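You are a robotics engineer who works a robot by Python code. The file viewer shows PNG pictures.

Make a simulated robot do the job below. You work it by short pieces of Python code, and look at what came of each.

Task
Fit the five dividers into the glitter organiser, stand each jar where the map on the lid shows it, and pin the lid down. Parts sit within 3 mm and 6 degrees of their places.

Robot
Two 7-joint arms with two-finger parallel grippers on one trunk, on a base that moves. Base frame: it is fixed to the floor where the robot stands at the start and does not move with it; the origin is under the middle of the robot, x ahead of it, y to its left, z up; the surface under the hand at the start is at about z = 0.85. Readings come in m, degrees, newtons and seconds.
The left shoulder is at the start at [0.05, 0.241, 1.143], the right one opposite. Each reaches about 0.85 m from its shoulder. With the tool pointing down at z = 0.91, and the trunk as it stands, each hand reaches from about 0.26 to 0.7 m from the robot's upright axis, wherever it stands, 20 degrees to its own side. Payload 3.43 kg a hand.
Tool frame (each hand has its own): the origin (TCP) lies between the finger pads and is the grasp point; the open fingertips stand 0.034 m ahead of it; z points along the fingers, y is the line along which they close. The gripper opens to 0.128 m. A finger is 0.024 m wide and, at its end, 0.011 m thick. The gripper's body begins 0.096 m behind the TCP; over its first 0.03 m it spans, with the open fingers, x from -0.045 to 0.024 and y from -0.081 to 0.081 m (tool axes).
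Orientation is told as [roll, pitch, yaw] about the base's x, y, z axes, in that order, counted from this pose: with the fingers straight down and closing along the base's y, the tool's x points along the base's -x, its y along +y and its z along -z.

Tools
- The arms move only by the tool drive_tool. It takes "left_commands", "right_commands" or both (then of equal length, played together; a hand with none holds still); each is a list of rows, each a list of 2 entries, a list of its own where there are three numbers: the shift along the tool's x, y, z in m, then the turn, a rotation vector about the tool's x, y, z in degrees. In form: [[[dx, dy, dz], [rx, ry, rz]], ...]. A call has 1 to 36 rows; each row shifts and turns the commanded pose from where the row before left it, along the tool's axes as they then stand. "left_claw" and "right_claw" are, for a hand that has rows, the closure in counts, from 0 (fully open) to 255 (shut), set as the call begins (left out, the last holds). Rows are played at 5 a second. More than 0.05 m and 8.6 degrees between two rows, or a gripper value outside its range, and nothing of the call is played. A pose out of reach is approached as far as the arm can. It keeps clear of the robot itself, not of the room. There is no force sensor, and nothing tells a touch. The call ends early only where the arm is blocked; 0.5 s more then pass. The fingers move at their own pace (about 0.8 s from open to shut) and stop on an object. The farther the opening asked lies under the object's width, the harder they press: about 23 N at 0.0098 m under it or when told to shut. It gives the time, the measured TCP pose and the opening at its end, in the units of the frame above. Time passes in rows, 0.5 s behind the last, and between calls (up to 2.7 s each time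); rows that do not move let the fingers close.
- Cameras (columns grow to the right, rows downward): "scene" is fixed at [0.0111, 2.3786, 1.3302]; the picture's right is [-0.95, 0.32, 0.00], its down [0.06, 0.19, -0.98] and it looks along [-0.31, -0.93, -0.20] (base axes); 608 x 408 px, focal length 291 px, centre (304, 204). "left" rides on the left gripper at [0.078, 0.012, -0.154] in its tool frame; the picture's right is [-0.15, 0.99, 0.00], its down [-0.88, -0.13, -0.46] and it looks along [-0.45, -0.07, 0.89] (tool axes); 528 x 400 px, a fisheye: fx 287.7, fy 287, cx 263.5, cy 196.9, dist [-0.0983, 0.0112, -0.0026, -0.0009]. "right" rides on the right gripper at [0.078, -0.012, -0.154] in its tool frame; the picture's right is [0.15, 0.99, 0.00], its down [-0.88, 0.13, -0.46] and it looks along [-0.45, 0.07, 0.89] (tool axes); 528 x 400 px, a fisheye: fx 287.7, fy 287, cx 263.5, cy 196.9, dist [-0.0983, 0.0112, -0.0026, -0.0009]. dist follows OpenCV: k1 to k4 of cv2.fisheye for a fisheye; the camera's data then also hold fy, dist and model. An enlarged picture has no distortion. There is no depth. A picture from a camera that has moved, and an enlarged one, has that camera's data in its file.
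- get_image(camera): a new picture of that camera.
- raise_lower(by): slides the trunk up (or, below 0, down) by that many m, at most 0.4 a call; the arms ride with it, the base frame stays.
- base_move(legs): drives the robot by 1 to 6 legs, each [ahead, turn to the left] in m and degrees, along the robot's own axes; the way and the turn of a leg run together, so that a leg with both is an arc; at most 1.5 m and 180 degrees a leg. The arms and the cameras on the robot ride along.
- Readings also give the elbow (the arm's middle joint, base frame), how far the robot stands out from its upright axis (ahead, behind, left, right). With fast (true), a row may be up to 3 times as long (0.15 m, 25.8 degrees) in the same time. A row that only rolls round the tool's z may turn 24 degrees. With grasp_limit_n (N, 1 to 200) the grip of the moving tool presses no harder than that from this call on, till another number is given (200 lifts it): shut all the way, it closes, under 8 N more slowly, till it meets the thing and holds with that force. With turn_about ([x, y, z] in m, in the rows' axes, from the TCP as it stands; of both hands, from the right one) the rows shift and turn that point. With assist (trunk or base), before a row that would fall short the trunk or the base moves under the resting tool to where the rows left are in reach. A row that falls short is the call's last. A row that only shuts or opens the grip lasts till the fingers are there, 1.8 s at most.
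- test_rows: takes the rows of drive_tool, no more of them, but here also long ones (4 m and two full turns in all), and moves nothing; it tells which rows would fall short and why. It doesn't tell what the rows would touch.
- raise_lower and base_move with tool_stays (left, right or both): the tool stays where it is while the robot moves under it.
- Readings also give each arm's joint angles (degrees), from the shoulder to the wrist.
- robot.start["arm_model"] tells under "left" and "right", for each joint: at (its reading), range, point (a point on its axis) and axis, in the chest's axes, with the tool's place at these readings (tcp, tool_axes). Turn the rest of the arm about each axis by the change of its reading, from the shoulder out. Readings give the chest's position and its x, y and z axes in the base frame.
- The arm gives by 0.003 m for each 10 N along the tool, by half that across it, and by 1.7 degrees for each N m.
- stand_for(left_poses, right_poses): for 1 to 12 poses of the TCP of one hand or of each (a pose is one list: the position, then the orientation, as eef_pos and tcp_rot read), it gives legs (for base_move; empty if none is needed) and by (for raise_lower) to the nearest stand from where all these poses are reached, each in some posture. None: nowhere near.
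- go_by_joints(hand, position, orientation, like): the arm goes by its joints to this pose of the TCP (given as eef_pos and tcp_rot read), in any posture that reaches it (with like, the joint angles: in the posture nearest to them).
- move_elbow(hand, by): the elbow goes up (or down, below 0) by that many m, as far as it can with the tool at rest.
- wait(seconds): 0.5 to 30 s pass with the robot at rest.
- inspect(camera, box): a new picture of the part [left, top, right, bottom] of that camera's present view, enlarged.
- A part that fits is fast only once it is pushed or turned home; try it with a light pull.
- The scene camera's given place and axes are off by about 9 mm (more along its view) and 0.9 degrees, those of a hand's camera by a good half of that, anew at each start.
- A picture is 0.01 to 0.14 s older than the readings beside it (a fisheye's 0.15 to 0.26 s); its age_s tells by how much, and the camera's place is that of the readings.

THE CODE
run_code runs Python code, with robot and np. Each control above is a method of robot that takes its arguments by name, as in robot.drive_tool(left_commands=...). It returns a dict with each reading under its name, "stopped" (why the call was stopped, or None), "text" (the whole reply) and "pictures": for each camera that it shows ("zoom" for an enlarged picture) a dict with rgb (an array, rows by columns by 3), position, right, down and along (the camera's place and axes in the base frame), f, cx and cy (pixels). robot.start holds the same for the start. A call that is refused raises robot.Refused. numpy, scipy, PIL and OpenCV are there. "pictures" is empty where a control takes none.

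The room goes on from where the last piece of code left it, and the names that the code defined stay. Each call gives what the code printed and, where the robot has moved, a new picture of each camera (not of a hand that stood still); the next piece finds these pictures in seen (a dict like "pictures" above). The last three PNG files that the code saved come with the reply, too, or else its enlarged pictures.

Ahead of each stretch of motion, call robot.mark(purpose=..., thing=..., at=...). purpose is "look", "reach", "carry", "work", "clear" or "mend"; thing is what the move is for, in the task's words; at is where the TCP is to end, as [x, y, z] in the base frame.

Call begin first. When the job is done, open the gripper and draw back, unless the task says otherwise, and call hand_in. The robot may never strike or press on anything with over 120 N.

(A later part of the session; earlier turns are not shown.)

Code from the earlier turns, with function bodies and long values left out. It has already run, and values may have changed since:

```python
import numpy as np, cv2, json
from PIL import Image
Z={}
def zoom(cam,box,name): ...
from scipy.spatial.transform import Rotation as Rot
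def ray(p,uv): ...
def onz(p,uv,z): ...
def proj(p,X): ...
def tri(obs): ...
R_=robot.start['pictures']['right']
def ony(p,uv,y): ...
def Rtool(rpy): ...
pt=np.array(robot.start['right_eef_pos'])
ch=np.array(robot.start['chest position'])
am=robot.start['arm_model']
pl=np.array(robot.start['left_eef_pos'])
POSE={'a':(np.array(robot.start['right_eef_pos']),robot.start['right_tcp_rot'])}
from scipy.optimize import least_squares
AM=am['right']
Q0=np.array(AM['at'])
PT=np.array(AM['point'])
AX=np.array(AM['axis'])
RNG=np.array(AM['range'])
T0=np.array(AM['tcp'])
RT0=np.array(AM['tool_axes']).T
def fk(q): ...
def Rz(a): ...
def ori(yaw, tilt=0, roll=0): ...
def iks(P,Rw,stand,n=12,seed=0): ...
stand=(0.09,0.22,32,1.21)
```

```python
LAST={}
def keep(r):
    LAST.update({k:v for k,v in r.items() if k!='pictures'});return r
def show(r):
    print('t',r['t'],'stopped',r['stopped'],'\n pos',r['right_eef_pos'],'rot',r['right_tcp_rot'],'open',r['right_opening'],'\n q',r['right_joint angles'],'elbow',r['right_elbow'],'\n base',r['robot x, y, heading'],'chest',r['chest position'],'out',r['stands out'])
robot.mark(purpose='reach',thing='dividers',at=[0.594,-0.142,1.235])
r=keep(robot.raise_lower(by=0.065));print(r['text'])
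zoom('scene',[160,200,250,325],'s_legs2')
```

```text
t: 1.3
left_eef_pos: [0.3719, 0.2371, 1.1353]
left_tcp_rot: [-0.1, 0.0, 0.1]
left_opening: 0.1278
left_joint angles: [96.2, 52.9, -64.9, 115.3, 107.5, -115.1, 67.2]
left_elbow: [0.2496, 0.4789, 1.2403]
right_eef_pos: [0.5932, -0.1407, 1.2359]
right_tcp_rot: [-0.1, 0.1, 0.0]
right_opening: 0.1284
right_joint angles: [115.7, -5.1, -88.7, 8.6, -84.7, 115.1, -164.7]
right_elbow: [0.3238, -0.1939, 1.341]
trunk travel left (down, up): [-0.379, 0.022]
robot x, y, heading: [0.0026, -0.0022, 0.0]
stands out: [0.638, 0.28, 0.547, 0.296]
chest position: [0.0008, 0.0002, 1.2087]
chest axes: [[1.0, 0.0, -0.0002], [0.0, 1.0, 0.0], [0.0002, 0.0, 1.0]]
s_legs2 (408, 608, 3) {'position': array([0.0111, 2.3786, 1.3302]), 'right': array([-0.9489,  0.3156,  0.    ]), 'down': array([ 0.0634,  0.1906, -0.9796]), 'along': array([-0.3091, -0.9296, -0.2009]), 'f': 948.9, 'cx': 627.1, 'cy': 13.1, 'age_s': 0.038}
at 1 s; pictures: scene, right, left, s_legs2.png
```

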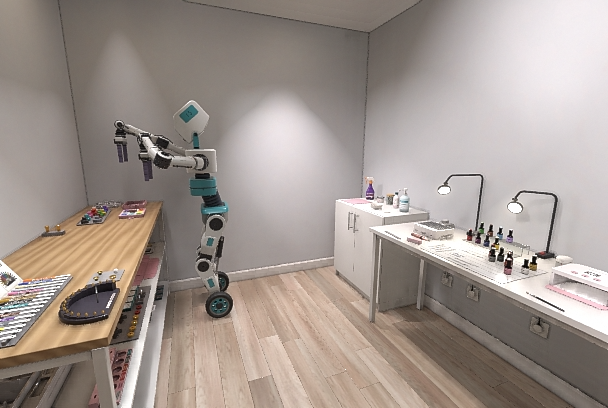

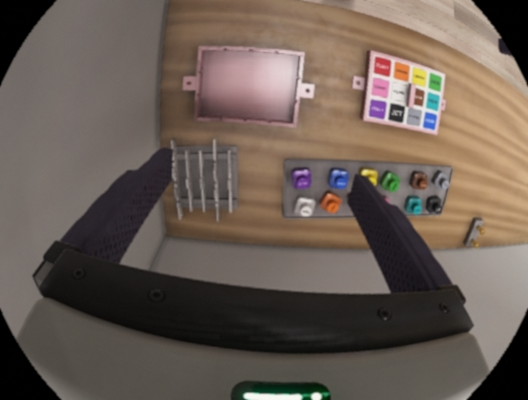

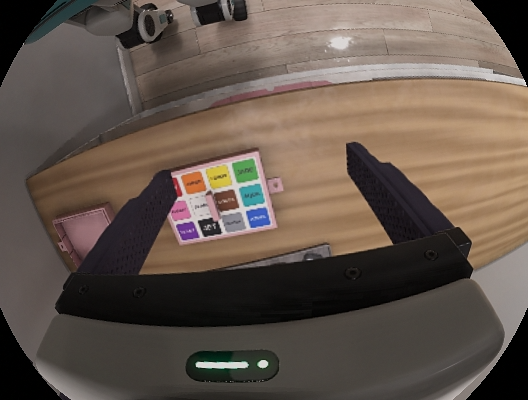

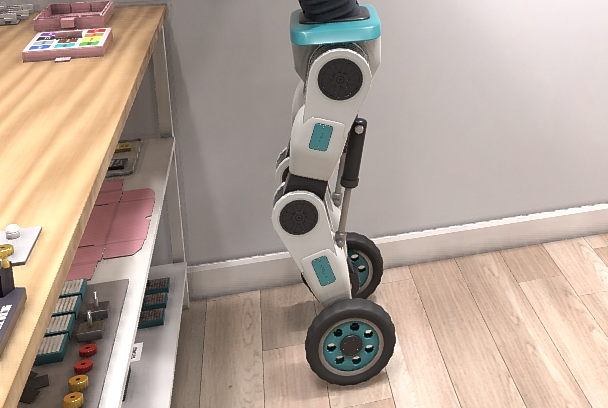

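```python
def zoom3(name,pts,margin=4,full=None,save=False,cam='right'):
    full=full or CUR
    uv=proj(full,pts);lo=uv.min(0)-margin;hi=uv.max(0)+margin
    box=[int(max(0,lo[0])),int(max(0,lo[1])),int(min(528,hi[0]+1)),int(min(400,hi[1]+1))]
    p=robot.inspect(camera=cam,box=box)['pictures']['zoom'];Z[name]=p;p['pose']=CURPOSE
    if save: Image.fromarray(p['rgb']).save(name+'.png')
    return p
def around(c,dx,dy=None,dz=0):
    dy=dx if dy is None else dy
    return [np.array(c)+[a*dx,b*dy,e*dz] for a in(-1,1) for b in (-1,1) for e in (-1,1)]
def snap(tag):
    global CUR,CURPOSE
    CUR=robot.get_image(camera='right')['pictures']['right'];Z[tag+'_full']=CUR
    POSE[tag]=(np.array(LAST['right_eef_pos']),LAST['right_tcp_rot']);CURPOSE=tag;CUR['pose']=tag
def mont(names,fn,cols=2):
    ims=[Z[n]['rgb'] if isinstance(n,str) else n for n in names]
    while len(ims)%cols: ims.append(np.zeros_like(ims[0]))
    Image.fromarray(np.vstack([np.hstack(ims[i:i+cols]) for i in range(0,len(ims),cols)])).save(fn)
for k in list(Z):
    if k.startswith('a_'): Z[k]['pose']='a'
snap('b')
zoom3('b_boxL',around((0.563,-0.235,0.875),0.078,0.06));zoom3('b_boxR',around((0.556,-0.115,0.875),0.078,0.06));zoom3('b_rack',around((0.76,-0.24,0.875),0.098,0.07));zoom3('b_lid',around((0.51,0.14,0.87),0.08,0.12))
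mont(['b_boxL','b_boxR','b_rack','b_lid'],'v1.png')
robot.mark(purpose='reach',thing='dividers',at=[0.668,0.41,1.235])
r=keep(robot.base_move(legs=[[0,78],[0.14,0],[0.102,-46]]));show(r)
```

```text
t 12.2 stopped stopped in leg 3: the robot was blocked (the scanner: something stands in the base's way); the commanded pose is now the measured one 
 pos [0.626, 0.4664, 1.2365] rot [0.0, -0.2, 38.2] open 0.1284 
 q [116.5, -5.3, -97.3, 8.3, -76.1, 114.5, -165.0] elbow [0.4494, 0.2609, 1.339] 
 base [0.0753, 0.2078, 38.3] chest [0.0713, 0.2115, 1.208] out [0.638, 0.28, 0.546, 0.296]
at 12 s; pictures: scene, right, left, v1.png
```

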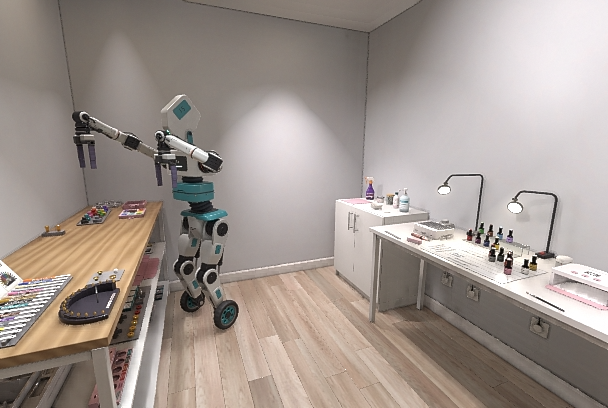

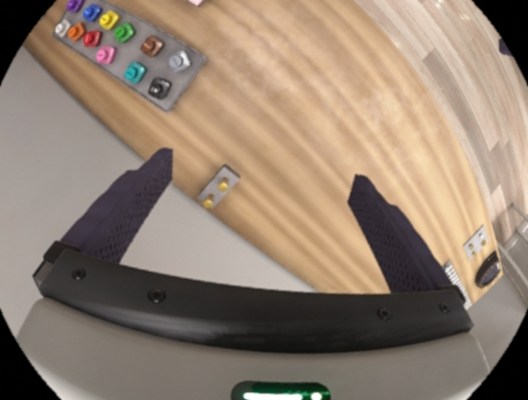

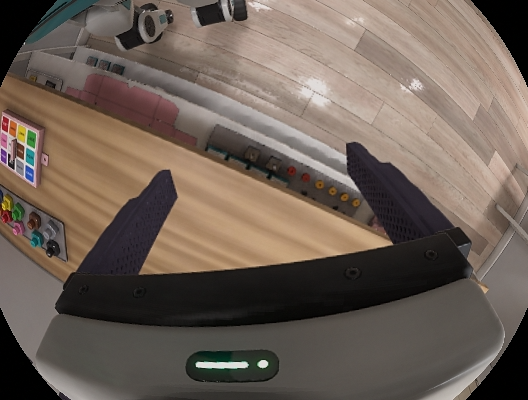

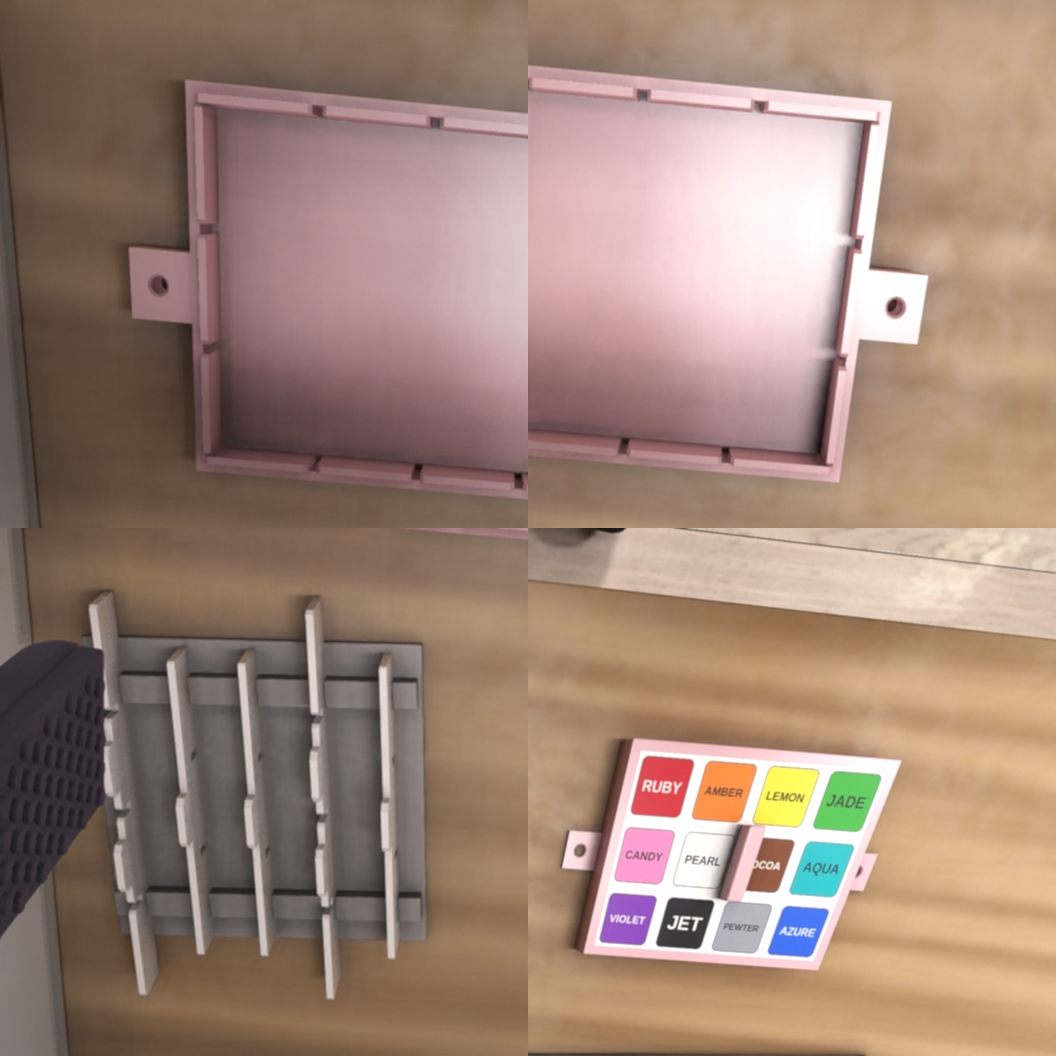

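```python
snap('c')
zoom3('c_pins',around((0.81,0.536,0.88),0.05,0.03,0.02));zoom3('c_jarsA',around((0.73,0.25,0.87),0.07,0.09));zoom3('c_jarsB',around((0.75,0.06,0.87),0.07,0.12))
zoom('right',[130,130,200,200],'c_tipL');Z['c_tipL']['pose']='c'
mont(['c_pins','c_jarsA','c_jarsB','c_tipL'],'v1.png')
zoom('scene',[140,190,250,335],'s_legs3');zoom('scene',[65,100,185,200],'s_hands2')
```

```text
c_tipL (528, 528, 3) {'position': array([0.5709, 0.4096, 1.3894]), 'right': array([-0.7273,  0.6864,  0.0011]), 'down': array([0.6103, 0.646 , 0.4584]), 'along': array([ 0.3139,  0.3341, -0.8887]), 'f': 1743.7, 'cx': 920.8, 'cy': 484.5, 'age_s': 0.196}
s_legs3 (408, 608, 3) {'position': array([0.0111, 2.3786, 1.3302]), 'right': array([-0.9489,  0.3156,  0.    ]), 'down': array([ 0.0634,  0.1906, -0.9796]), 'along': array([-0.3091, -0.9296, -0.2009]), 'f': 818.0, 'cx': 610.7, 'cy': 39.4, 'age_s': 0.074}
s_hands2 (408, 608, 3) {'position': array([0.0111, 2.3786, 1.3302]), 'right': array([-0.9489,  0.3156,  0.    ]), 'down': array([ 0.0634,  0.1906, -0.9796]), 'along': array([-0.3091, -0.9296, -0.2009]), 'f': 1186.1, 'cx': 1034.3, 'cy': 424.3, 'age_s': 0.074}
at 12 s; pictures: v1.png, s_legs3.png, s_hands2.png
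```

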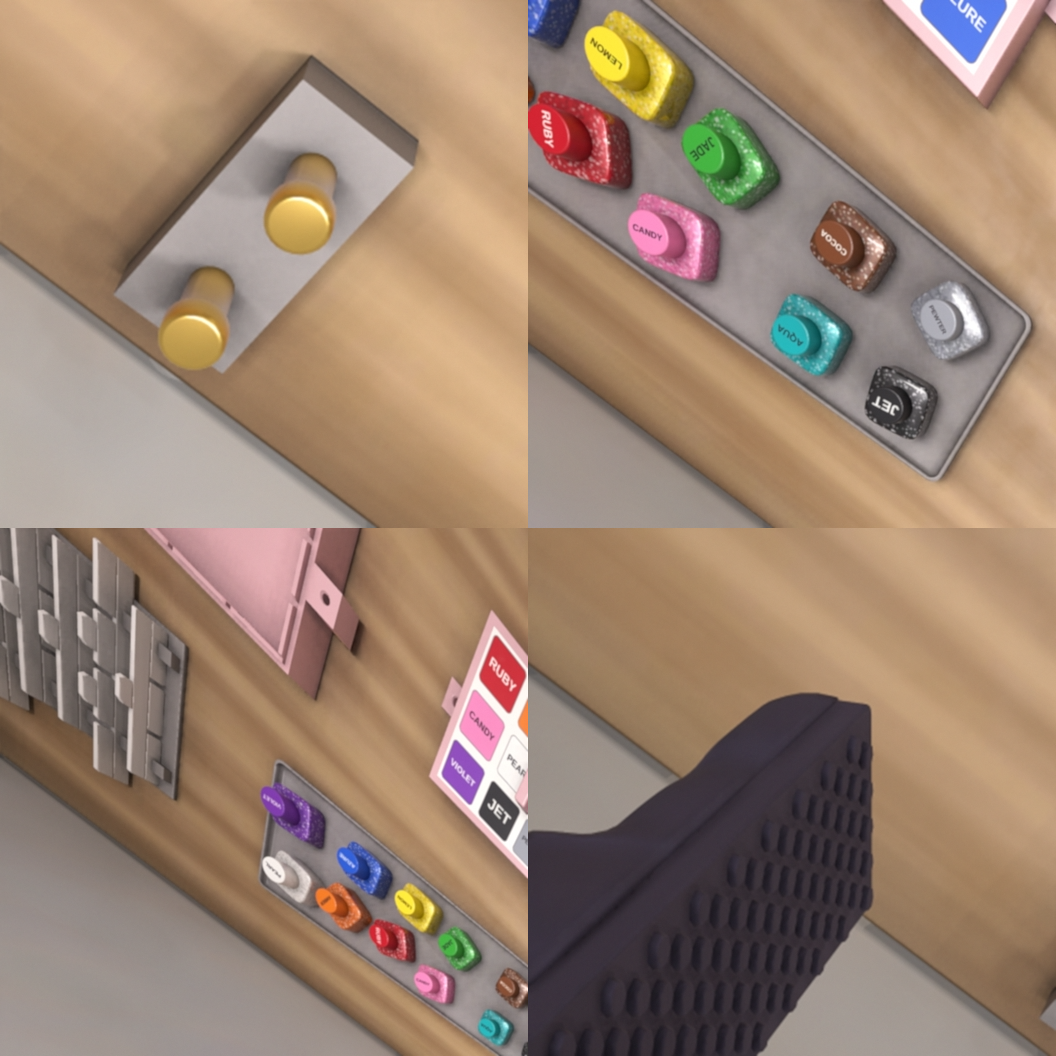

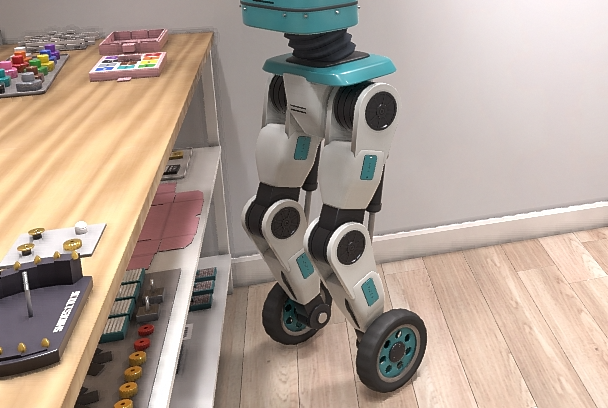

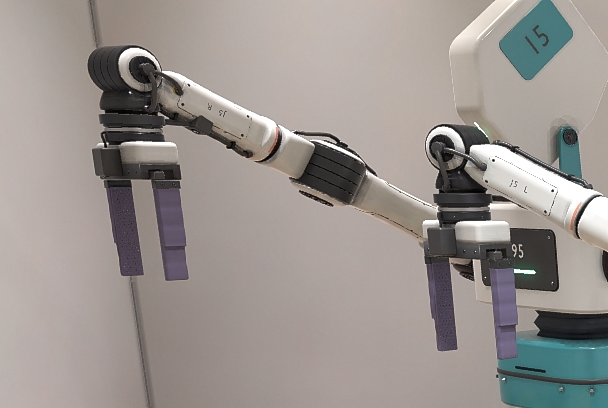

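```python
from scipy.spatial.transform import Slerp
from scipy.ndimage import gaussian_filter1d
CMD={'p':np.array(LAST['right_eef_pos']),'R':Rtool(LAST['right_tcp_rot'])}
LOG=[]
def plan(wps,p0=None,R0=None,rnd=0.02):
    """wps: list of (pos,R,step) ; step = m per row on the leg that leads to it. corners rounded by rnd."""
    p0=CMD['p'] if p0 is None else p0;R0=CMD['R'] if R0 is None else R0
    P=[np.array(p0,float)]+[np.array(w[0],float) for w in wps];Rs=[R0]+[w[1] for w in wps]
    T=[0.]
    for i,w in enumerate(wps):
        d=np.linalg.norm(P[i+1]-P[i]);a=np.degrees(Rot.from_matrix(Rs[i].T@Rs[i+1]).magnitude())
        T.append(T[-1]+max(d/w[2],a/7.6,0.3))
    T=np.array(T);sl=Slerp(T,Rot.from_matrix(np.array(Rs)))
    n=int(np.ceil(T[-1]+1.0))
    # ease in and out over about one row
    tt=np.linspace(0,n,n*50+1);v=np.minimum(1,np.minimum(tt,n-tt)/1.0+1e-6);s=np.cumsum(v);s=(s-s[0])/(s[-1]-s[0])*T[-1]
    ts=s[50::50];P=np.array(P)
    out=[(np.array([np.interp(t,T,P[:,k]) for k in range(3)]),sl(min(t,T[-1])).as_matrix()) for t in ts]
    return out
def torows(poses,p0=None,R0=None):
    p=CMD['p'] if p0 is None else p0;Rm=CMD['R'] if R0 is None else R0;rows=[]
    for a,b in poses:
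        rows.append([[float(x) for x in Rm.T@(a-p)],[float(x) for x in np.degrees(Rot.from_matrix(Rm.T@b).as_rotvec())]]);p,Rm=a,b
    return rows
def claw(w): return int(round(255*(1-w/0.128)))
def play(poses,w=None,test=True,**kw):
    rows=torows(poses)
    if test:
        t=robot.test_rows(right_commands=rows)['text']
        if 'every row is in reach' not in t: print('NOT PLAYED:',t);return None
    if w is not None: kw['right_claw']=claw(w)
    r=keep(robot.drive_tool(right_commands=rows,**kw))
    if r['stopped']: CMD['p']=np.array(r['right_eef_pos']);CMD['R']=Rtool(r['right_tcp_rot']);print('STOPPED',r['stopped'])
    else: CMD['p'],CMD['R']=poses[-1][0].copy(),poses[-1][1].copy()
    e=np.array(r['right_eef_pos'])-CMD['p'];er=np.degrees(Rot.from_matrix(Rtool(r['right_tcp_rot'])@CMD['R'].T).as_rotvec())
    LOG.append((r['t'],CMD['p'].copy(),CMD['R'].copy(),np.array(r['right_eef_pos']),r['right_tcp_rot'],r['right_opening']))
    print('t %.1f rows %d pos'%(r['t'],len(rows)),r['right_eef_pos'],'rot',r['right_tcp_rot'],'open',r['right_opening'],'err mm',np.round(e*1000,1),'deg',np.round(er,2),'\n   q',r['right_joint angles'],'elbow',r['right_elbow'],'chest',r['chest position'])
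    return r
def go(wps,w=None,**kw): return play(plan(wps),w,**kw)
robot.mark(purpose='reach',thing='long divider',at=[0.68,0.16,1.07])
r=go([((0.68,0.16,1.07),ori(-50),0.045)])
```

```text
t 15.2 rows 13 pos [0.6801, 0.1601, 1.0693] rot [-0.1, 0.0, -50.2] open 0.1284 err mm [ 0.1  0.1 -0.7] deg [-0.06  0.08 -0.2 ] 
   q [114.1, 69.1, -103.1, 94.6, -80.8, 98.7, -66.4] elbow [0.5316, -0.0963, 1.256] chest [0.0713, 0.2115, 1.208]
at 15 s; pictures: scene, right
```

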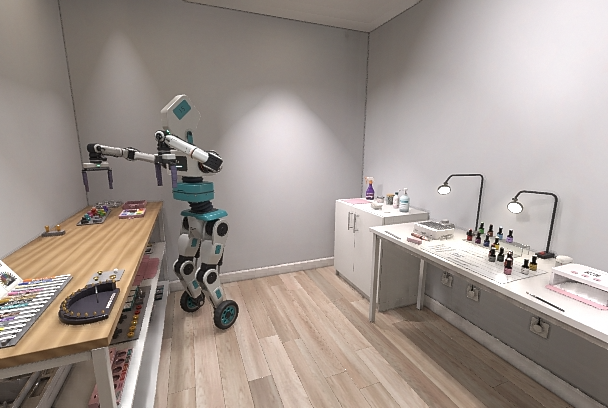

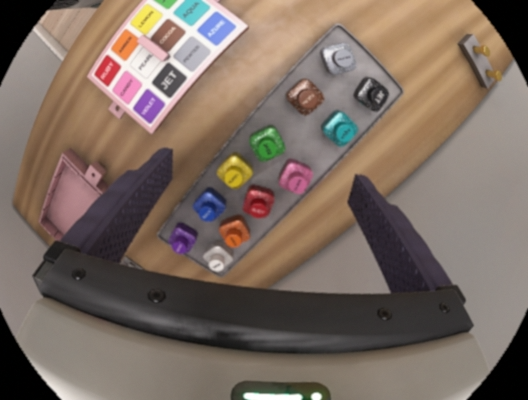

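```python
snap('d')
zoom('right',[275,30,400,155],'d_jarsA');zoom('right',[210,115,325,230],'d_jarsB');zoom('right',[160,175,265,280],'d_jarsC');zoom('right',[85,0,250,135],'d_lid');zoom('right',[450,25,515,95],'d_pins');zoom('right',[35,145,125,245],'d_box')
for k in Z:
    if k.startswith('d_'): Z[k]['pose']='d'
mont(['d_jarsA','d_jarsB','d_jarsC','d_lid'],'v1.png')
robot.mark(purpose='reach',thing='long divider',at=[0.68,-0.11,1.02])
r=go([((0.68,-0.11,1.02),ori(-105),0.045)])
snap('e')
```

```text
d_jarsA (528, 528, 3) {'position': array([0.6215, 0.2113, 1.2219]), 'right': array([0.6663, 0.7457, 0.0012]), 'down': array([ 0.6636, -0.5937,  0.4552]), 'along': array([ 0.3401, -0.3025, -0.8904]), 'f': 817.5, 'cx': -17.2, 'cy': 648.3, 'age_s': 0.211}
d_jarsB (528, 528, 3) {'position': array([0.6215, 0.2113, 1.2219]), 'right': array([0.6663, 0.7457, 0.0012]), 'down': array([ 0.6636, -0.5937,  0.4552]), 'along': array([ 0.3401, -0.3025, -0.8904]), 'f': 1249.8, 'cx': 244.9, 'cy': 378.9, 'age_s': 0.211}
d_jarsC (528, 528, 3) {'position': array([0.6215, 0.2113, 1.2219]), 'right': array([0.6663, 0.7457, 0.0012]), 'down': array([ 0.6636, -0.5937,  0.4552]), 'along': array([ 0.3401, -0.3025, -0.8904]), 'f': 1309.9, 'cx': 520.7, 'cy': 107.4, 'age_s': 0.211}
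d_lid (528, 528, 3) {'position': array([0.6215, 0.2113, 1.2219]), 'right': array([0.6663, 0.7457, 0.0012]), 'down': array([ 0.6636, -0.5937,  0.4552]), 'along': array([ 0.3401, -0.3025, -0.8904]), 'f': 504.4, 'cx': 552.1, 'cy': 624.8, 'age_s': 0.211}
d_pins (528, 528, 3) {'position': array([0.6215, 0.2113, 1.2219]), 'right': array([0.6663, 0.7457, 0.0012]), 'down': array([ 0.6636, -0.5937,  0.4552]), 'along': array([ 0.3401, -0.3025, -0.8904]), 'f': 316.9, 'cx': -151.9, 'cy': 679.5, 'age_s': 0.211}
d_box (528, 528, 3) {'position': array([0.6215, 0.2113, 1.2219]), 'right': array([0.6663, 0.7457, 0.0012]), 'down': array([ 0.6636, -0.5937,  0.4552]), 'along': array([ 0.3401, -0.3025, -0.8904]), 'f': 834.2, 'cx': 975.9, 'cy': 272.3, 'age_s': 0.211}
t 17.6 rows 9 pos [0.6795, -0.108, 1.0181] rot [0.0, 0.1, -105.0] open 0.1284 err mm [-0.5  2.  -1.9] deg [ 0.1  -0.03  0.  ] 
   q [115.5, 104.3, -99.8, 92.0, -95.6, 105.1, -49.3] elbow [0.4103, -0.2201, 1.1801] chest [0.0707, 0.2111, 1.2061]
at 18 s; pictures: scene, right, d_pins.png, d_box.png, v1.png
```

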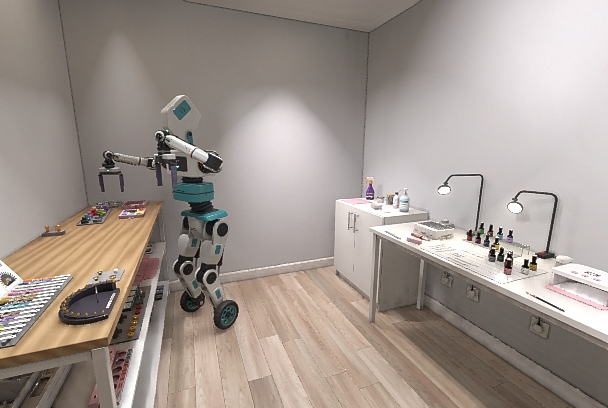

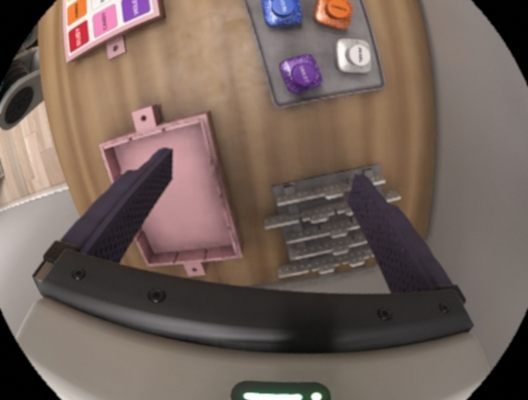

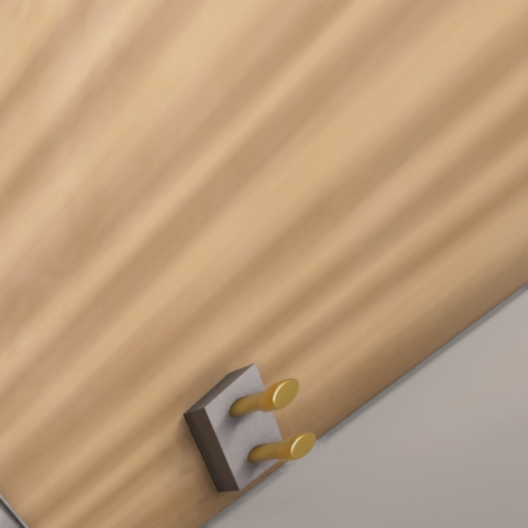

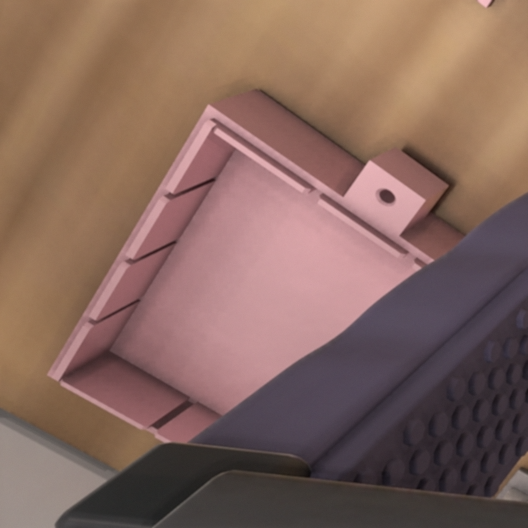

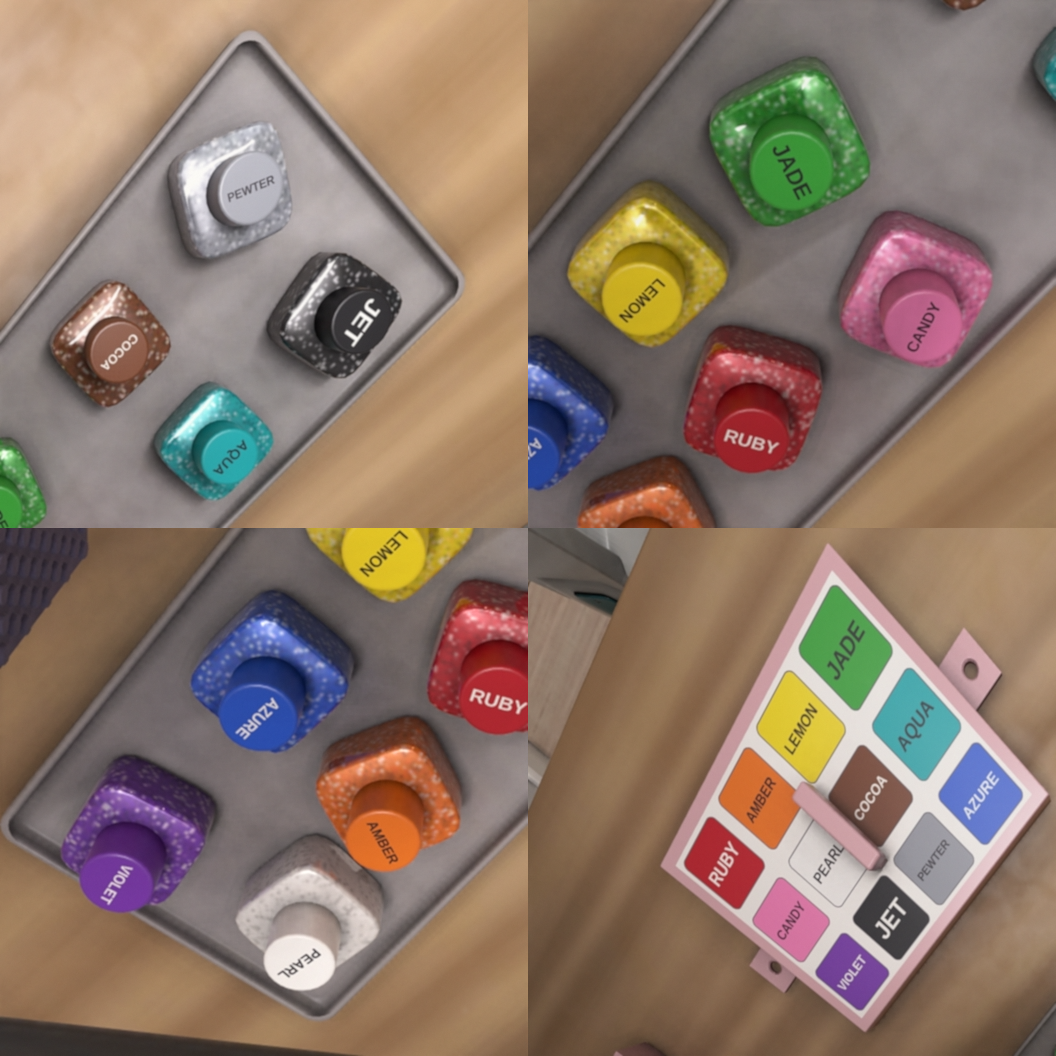

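```python
def zm(name,box,cam='right'):
    p=robot.inspect(camera=cam,box=[int(b) for b in box])['pictures']['zoom'];Z[name]=p;p['pose']=CURPOSE;return p
zm('e_boxN',[95,95,225,185]);zm('e_boxF',[130,185,250,290]);zm('e_rackL',[255,160,345,290]);zm('e_rackR',[315,155,410,285]);zm('e_lid',[55,0,175,70]);zm('e_jars',[255,0,385,110])
mont(['e_boxN','e_boxF','e_rackL','e_rackR'],'v1.png');mont(['e_lid','e_jars'],'v2.png')
print(Z['e_boxN']['position'],CUR['position'],LAST['right_eef_pos'])
```

```text
[ 0.6881 -0.0321  1.1729] [ 0.6881 -0.0321  1.1729] [0.6795, -0.108, 1.0181]
at 18 s; pictures: v1.png, v2.png
```

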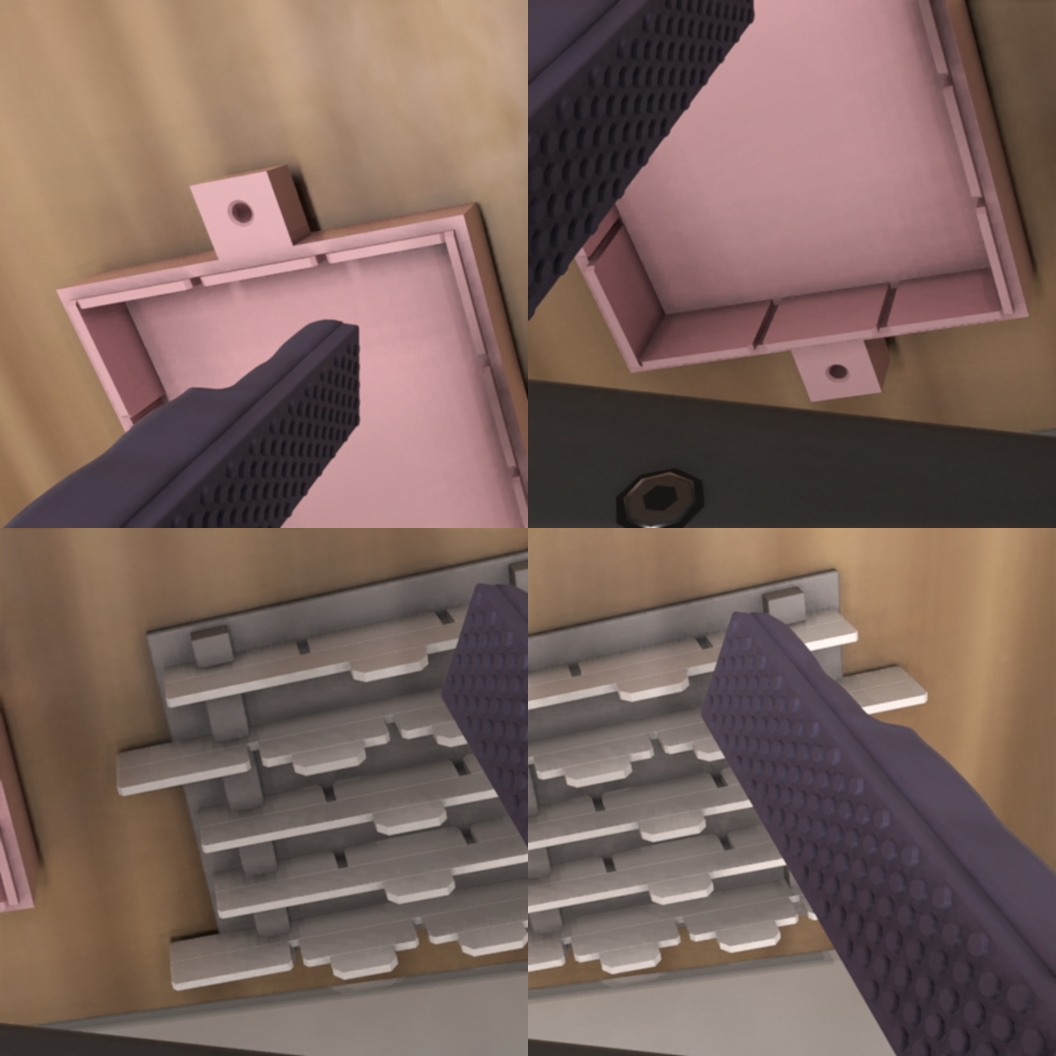

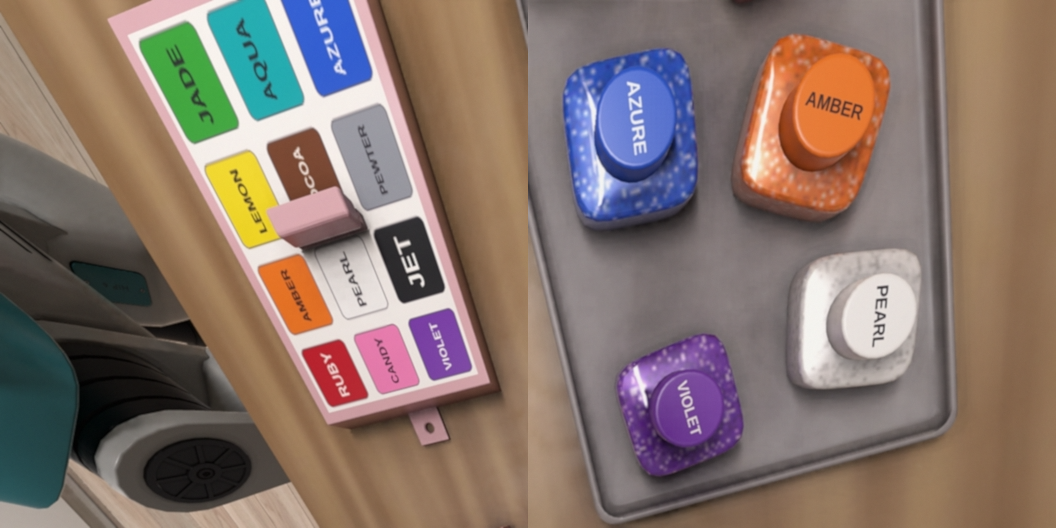

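```python
OBS=[]
def ob(v,**kw):
    for k,uv in kw.items(): OBS.append((v,k,uv))
ob('a_boxL',B00=(183,80),B10=(201,495),Hm=(158,300),Em0=(124.5,261),Em1=(130,336))
ob('a_boxR',B01=(378,69),B11=(313,514),Hp=(380.5,312),Ep0=(419,275),Ep1=(406,355))
ob('b_boxL',B00=(185.5,80.5),B10=(197,470),Hm=(158,285),Em0=(128,247),Em1=(133,318))
ob('b_boxR',B01=(364,102),B11=(310,481),Hp=(368,307),Ep0=(400,276),Ep1=(390,344))
ob('d_box',B01=(209,104),B00=(47,376),Hp=(386,196),Ep0=(369,160),Ep1=(425,198))
ob('e_boxN',B01=(57,291),B11=(463,212),Hp=(241,212),Ep0=(190,185),Ep1=(267,170))
ob('e_boxF',B00=(103,371),B10=(500,316),Hm=(309,372),Em0=(284,402),Em1=(353,392))
ob('c_jarsB',B11=(288,145),Hp=(326,72),Lr=(492,83),Lv=(429,249))
ob('a_lid2',Lr=(107,192),Lj=(409,216),La=(304,450),Lv=(46,432),LHm=(41,317))
ob('b_lid',Lr=(106,210),Lj=(373,232),La=(290,442),Lv=(58,425),LHm=(52,322))
ob('d_lid',Lj=(300,15),Lr=(133,337),Lv=(338,504),La=(521,267),LHm=(248,440))
ob('e_lid',Lj=(107,19),Lr=(329,424),Lv=(489,384),LHm=(429,428))
ob('a_jars1',VIOLET=(160,260),PEARL=(177,410),AMBER=(328,390))
ob('a_jars2',JADE=(166,266),COCOA=(313,258),PEWTER=(439,252),AQUA=(276,354),JET=(391,354))
ob('d_jarsA',PEWTER=(250,188),JET=(361,321),COCOA=(118,353),AQUA=(229,456))
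ob('d_jarsB',JADE=(263,172),LEMON=(114,302),CANDY=(394,327),RUBY=(222,440))
ob('d_jarsC',AZURE=(258,190),AMBER=(383,314),VIOLET=(116,354),PEARL=(299,434))
ob('e_jars',AZURE=(109,117),AMBER=(306,104),PEARL=(350,317),VIOLET=(162,408))
ob('c_jarsA',LEMON=(78,57),JADE=(178,152),CANDY=(120,234),COCOA=(305,242),AQUA=(262,336),PEWTER=(410,321),JET=(357,405))
ob('a_pins',P1=(254,239),P2=(210,296));ob('c_pins',P1=(298,225),P2=(191,342));ob('d_pins',P1=(286,392),P2=(303,445))
# nominal mount from the picture data
def camR(p): return np.array([p['right'],p['down'],p['along']]).T
MT=[];MR=[]
for t in POSE:
    p=Z[t+'_full'];Rt=Rtool(POSE[t][1]);MT.append(Rt.T@(p['position']-POSE[t][0]));MR.append(Rt.T@camR(p))
print(np.array(MT));MT0=np.mean(MT,0);MR0=Rot.from_matrix(np.array(MR)).mean().as_matrix();print(MR0)
CAL={'t':np.zeros(3),'r':np.zeros(3)};DV={}
def toolpose(p):
    Rc=Rot.from_matrix(camR(p)).as_matrix();Rt=Rc@MR0.T;return np.array(p['position'])-Rt@MT0,Rt
def fix(p,cal=None,dv=None,tool=False):
    cal=cal or CAL;pt,Rt=toolpose(p)
    if dv is None: dv=DV.get(p.get('pose'),np.zeros(6))
    pt=pt+dv[:3];Rt=Rot.from_rotvec(dv[3:]).as_matrix()@Rt
    if tool: pt=np.zeros(3);Rt=np.eye(3)
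    Rc=Rt@Rot.from_rotvec(cal['r']).as_matrix()@MR0;q=dict(p)
    q['position']=pt+Rt@(MT0+cal['t']);q['right'],q['down'],q['along']=Rc.T
    return q
TIPS=[('a_tipL',(1,-1),(343,178)),('a_tipL',(-1,-1),(343,377)),('a_tipR',(1,1),(178,166)),('a_tipR',(-1,1),(118,350))]
def BA(usetips=True,verbose=True):
    names=sorted({o[1] for o in OBS});views=sorted({Z[o[0]]['pose'] for o in OBS})
    X0=np.array([tri([(Z[v],uv) for v,k,uv in OBS if k==n])[0] for n in names])
    nv=len(views);grp={}
    for v,k,uv in OBS: grp.setdefault(v,[]).append((names.index(k),uv))
    def un(x): return {'t':x[:3],'r':x[3:6]},x[6:6+6*nv].reshape(nv,6),x[6+6*nv:9+6*nv],x[9+6*nv:12+6*nv],x[12+6*nv:].reshape(-1,3)
    def f(x,ret=False):
        cal,dv,od,tp,X=un(x);res=[];det=[]
        for v,l in grp.items():
            t=Z[v]['pose'];d=dv[views.index(t)].copy()
            if t in 'ab': d=d+[od[0]-od[2]*POSE[t][0][1],od[1]+od[2]*POSE[t][0][0],0,0,0,od[2]]
            e=proj(fix(Z[v],cal,d),X[[i for i,_ in l]])-np.array([uv for _,uv in l]);res.append(e.ravel()/1.2);det.append((v,np.round(e,1).tolist()))
        if usetips:
            for v,(a,b),uv in TIPS:
                e=proj(fix(Z[v],cal,tool=True),[a*(0.0115+tp[0]),b*(0.0645+tp[1]),0.034+tp[2]])[0]-uv;res.append(e/2);det.append((v,np.round(e,1).tolist()))
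        if ret: return det
        res+=[cal['t']/0.004,cal['r']/0.008,(dv/[.0008,.0008,.0008,.002,.002,.002]).ravel(),od/[.003,.003,.005],tp/[.001,.001,.0007]]
        return np.concatenate(res)
    x0=np.r_[np.zeros(12+6*nv),X0.ravel()];s=least_squares(f,x0,x_scale=0.001,loss='soft_l1')
    cal,dv,od,tp,X=un(s.x);sd=np.sqrt(np.diag(np.linalg.inv(s.jac.T@s.jac)))
    print('cost',s.cost,'cal t mm',cal['t']*1000,'+-',sd[:3]*1000,'r deg',np.degrees(cal['r']),'+-',np.degrees(sd[3:6]),'od',od*1000,'tip',tp*1000)
    if verbose:
        for v,d in zip(views,dv): print(v,d[:3]*1000,np.degrees(d[3:]))
        for d in f(s.x,True): print(d)
    D={v:(d+([od[0]-od[2]*POSE[v][0][1],od[1]+od[2]*POSE[v][0][0],0,0,0,od[2]] if v in 'ab' else 0)) for v,d in zip(views,dv)}
    return cal,D,dict(zip(names,X))
BA(False,False)
CAL,DV,PTS=BA()
for k,v in PTS.items(): print(k,v)
```

```text
[[ 0.0776 -0.0125 -0.1535]
 [ 0.0771 -0.0136 -0.1511]
 [ 0.0779 -0.0106 -0.1532]
 [ 0.0768 -0.0125 -0.1526]
 [ 0.0758 -0.0113 -0.1547]]
[[ 0.1464 -0.8802 -0.4514]
 [ 0.9892  0.1296  0.0682]
 [-0.0015 -0.4565  0.8897]]
cost 23.4317945414315 cal t mm [-0.2625  0.3637  0.0591] +- [1.4719 1.2398 4.0005] r deg [-0.0443  0.3907 -0.2383] +- [0.1097 0.143  0.31  ] od [ 3.0233  1.4784 -0.6885] tip [ 0. -0. -0.]
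cost 24.695254645861205 cal t mm [-1.2666 -0.0227  2.9295] +- [1.0544 0.5243 2.0931] r deg [-0.0478  0.4024  0.0167] +- [0.1088 0.1382 0.1037] od [ 0.884   1.5585 -0.563 ] tip [ 0.2801  0.8747 -0.0705]
a [-0.1498 -0.0928 -0.5193] [-0.0801  0.0545  0.0385]
b [0.2149 0.1961 0.4788] [ 0.0098 -0.0233 -0.0798]
c [ 0.2346 -0.4117 -0.0721] [-0.0128 -0.0593 -0.0062]
d [-0.0862  1.3946  0.7514] [0.1857 0.0304 0.1531]
e [-0.2062 -0.5037 -0.5463] [-0.0964 -0.0254 -0.0239]
('a_boxL', [[0.3, 0.4], [0.2, 0.8], [-0.3, 0.3], [-0.2, -0.3], [0.5, -0.0]])
('a_boxR', [[-0.3, 0.2], [-0.1, -0.5], [0.1, -0.5], [0.1, -0.1], [-0.2, -0.6]])
('b_boxL', [[0.0, -0.2], [-0.7, -0.2], [0.4, -0.4], [-0.1, 0.5], [-0.6, 0.1]])
('b_boxR', [[-0.1, -0.4], [1.8, 0.7], [0.3, 0.2], [0.6, -0.2], [0.1, -0.0]])
('d_box', [[-0.4, 0.4], [-0.2, -1.4], [0.1, 0.0], [0.3, 0.3], [0.8, 1.4]])
('e_boxN', [[0.1, -1.4], [-0.2, 1.7], [0.5, -0.1], [0.1, 0.4], [-0.4, -0.2]])
('e_boxF', [[0.5, 0.9], [-0.5, -0.3], [0.1, 0.0], [-0.2, -0.2], [-0.1, -0.0]])
('c_jarsB', [[-0.2, 1.7], [-0.2, -0.5], [-0.2, 0.8], [0.0, 0.0]])
('a_lid2', [[0.2, -0.7], [0.0, 0.2], [0.2, 0.2], [0.0, -0.2], [0.6, 0.4]])
('b_lid', [[-0.1, 0.1], [0.5, 0.1], [-0.5, 0.2], [-1.7, 0.3], [-0.5, 0.2]])
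('d_lid', [[-0.3, -0.1], [-0.0, 0.7], [-1.2, -0.4], [-0.1, -0.3], [-0.8, -0.8]])
('e_lid', [[0.3, 0.0], [-0.7, 0.3], [0.6, -2.3], [1.0, 0.1]])
('a_jars1', [[-0.0, 0.4], [-0.5, -1.1], [0.3, 1.3]])
('a_jars2', [[-0.6, -0.3], [-0.2, 0.4], [-0.2, 0.9], [0.3, -0.5], [0.7, -0.4]])
('d_jarsA', [[-0.2, -0.3], [-0.4, 0.6], [-0.4, -0.6], [0.2, 0.8]])
('d_jarsB', [[1.1, -0.8], [0.3, 0.3], [0.1, 0.2], [0.0, 0.0]])
('d_jarsC', [[0.1, 0.0], [-0.1, -0.6], [0.5, 0.1], [-0.3, 0.3]])
('e_jars', [[-0.1, 0.0], [-0.1, 0.4], [0.5, -0.9], [-0.9, 0.3]])
('c_jarsA', [[0.5, -0.6], [-2.6, -0.8], [0.3, -0.3], [-0.4, 0.4], [0.5, -0.2], [0.2, -0.1], [0.2, 0.7]])
('a_pins', [[-0.5, 0.3], [0.1, -1.0]])
('c_pins', [[0.1, -0.2], [-0.2, 0.2]])
('d_pins', [[0.3, -0.3], [0.2, 0.0]])
('a_tipL', [-0.0, 0.2])
('a_tipL', [0.3, -0.9])
('a_tipR', [-0.3, -0.2])
('a_tipR', [0.1, 1.0])
AMBER [0.7693 0.0267 0.8935]
AQUA [0.7469 0.2344 0.8933]
AZURE [0.7146 0.0302 0.8937]
B00 [ 0.493  -0.2705  0.8803]
B01 [ 0.4818 -0.0846  0.8801]
B10 [ 0.6347 -0.2622  0.8801]
B11 [ 0.6236 -0.0759  0.88  ]
CANDY [0.7618 0.1465 0.8919]
COCOA [0.6853 0.2251 0.8947]
Em0 [ 0.5526 -0.2912  0.8804]
Em1 [ 0.5782 -0.2892  0.8808]
Ep0 [ 0.5386 -0.0571  0.8803]
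Ep1 [ 0.5642 -0.0553  0.8799]
Hm [ 0.5644 -0.2794  0.8797]
Hp [ 0.5518 -0.0671  0.8794]
JADE [0.702  0.1493 0.8925]
JET [0.737  0.2993 0.8941]
LEMON [0.7027 0.0919 0.8919]
LHm [0.5156 0.0305 0.8552]
La [0.5715 0.2349 0.8747]
Lj [0.4297 0.2239 0.875 ]
Lr [0.4438 0.0387 0.8743]
Lv [0.5854 0.05   0.8751]
P1 [0.7804 0.5229 0.9052]
P2 [0.8287 0.5271 0.9046]
PEARL [ 0.7852 -0.0263  0.8929]
PEWTER [0.673  0.2929 0.8929]
RUBY [0.671  0.1651 1.1005]
VIOLET [ 0.7259 -0.0454  0.8926]
at 18 s; pictures: none, as the robot has not moved
```

```python
def F(n): return fix(Z[n])
def T3(**kw): return tri([(F(k),v) for k,v in kw.items()])
print('D2 x- end',T3(e_rackL=(120,263.5),b_rack=(310.5,82.5),a_rack=(319,96)))
print('D2 x+ end',T3(e_rackR=(398.5,168),b_rack=(330,470),a_rack=(341,456)))
print('D1 x- end',T3(e_rackL=(167,175),b_rack=(384,142),a_rack=(390,150)))
print('D1 x+ end',T3(e_rackR=(329,108),b_rack=(391,430),a_rack=(399,418)))
print('D5 x- end',T3(e_rackL=(174,458),b_rack=(94,77)))
def crop(n,c,half=66,scale=4):
    im=Z[n]['rgb'];x0,y0=int(c[0]-half),int(c[1]-half)
    M=np.array([[scale,0,-x0*scale],[0,scale,-y0*scale]],float)
    return cv2.warpAffine(im,M,(2*half*scale,2*half*scale),flags=cv2.INTER_CUBIC)
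zm('e_tabs',[272,188,352,252]);zm('e_tabs5',[275,235,375,290]);
def big(n,s=2): return cv2.resize(Z[n]['rgb'],None,fx=s,fy=s,interpolation=cv2.INTER_CUBIC)
Image.fromarray(big('e_tabs')).save('v1.png');Image.fromarray(big('b_rack')).save('v2.png')
print(robot.get_image(camera='right')['text'])
```

```text
D2 x- end (array([ 0.668 , -0.2212,  0.8777]), [0.68, 0.38, 0.41])
D2 x+ end (array([ 0.8437, -0.2008,  0.8766]), [0.41, 0.59, 0.29])
D1 x- end (array([ 0.6864, -0.1905,  0.8795]), [0.03, 0.37, 0.37])
D1 x+ end (array([ 0.8183, -0.1756,  0.8774]), [0.58, 0.33, 0.53])
D5 x- end (array([ 0.678 , -0.3043,  0.8776]), [0.47, 0.47])
taken
at 18 s; pictures: v1.png, v2.png
```

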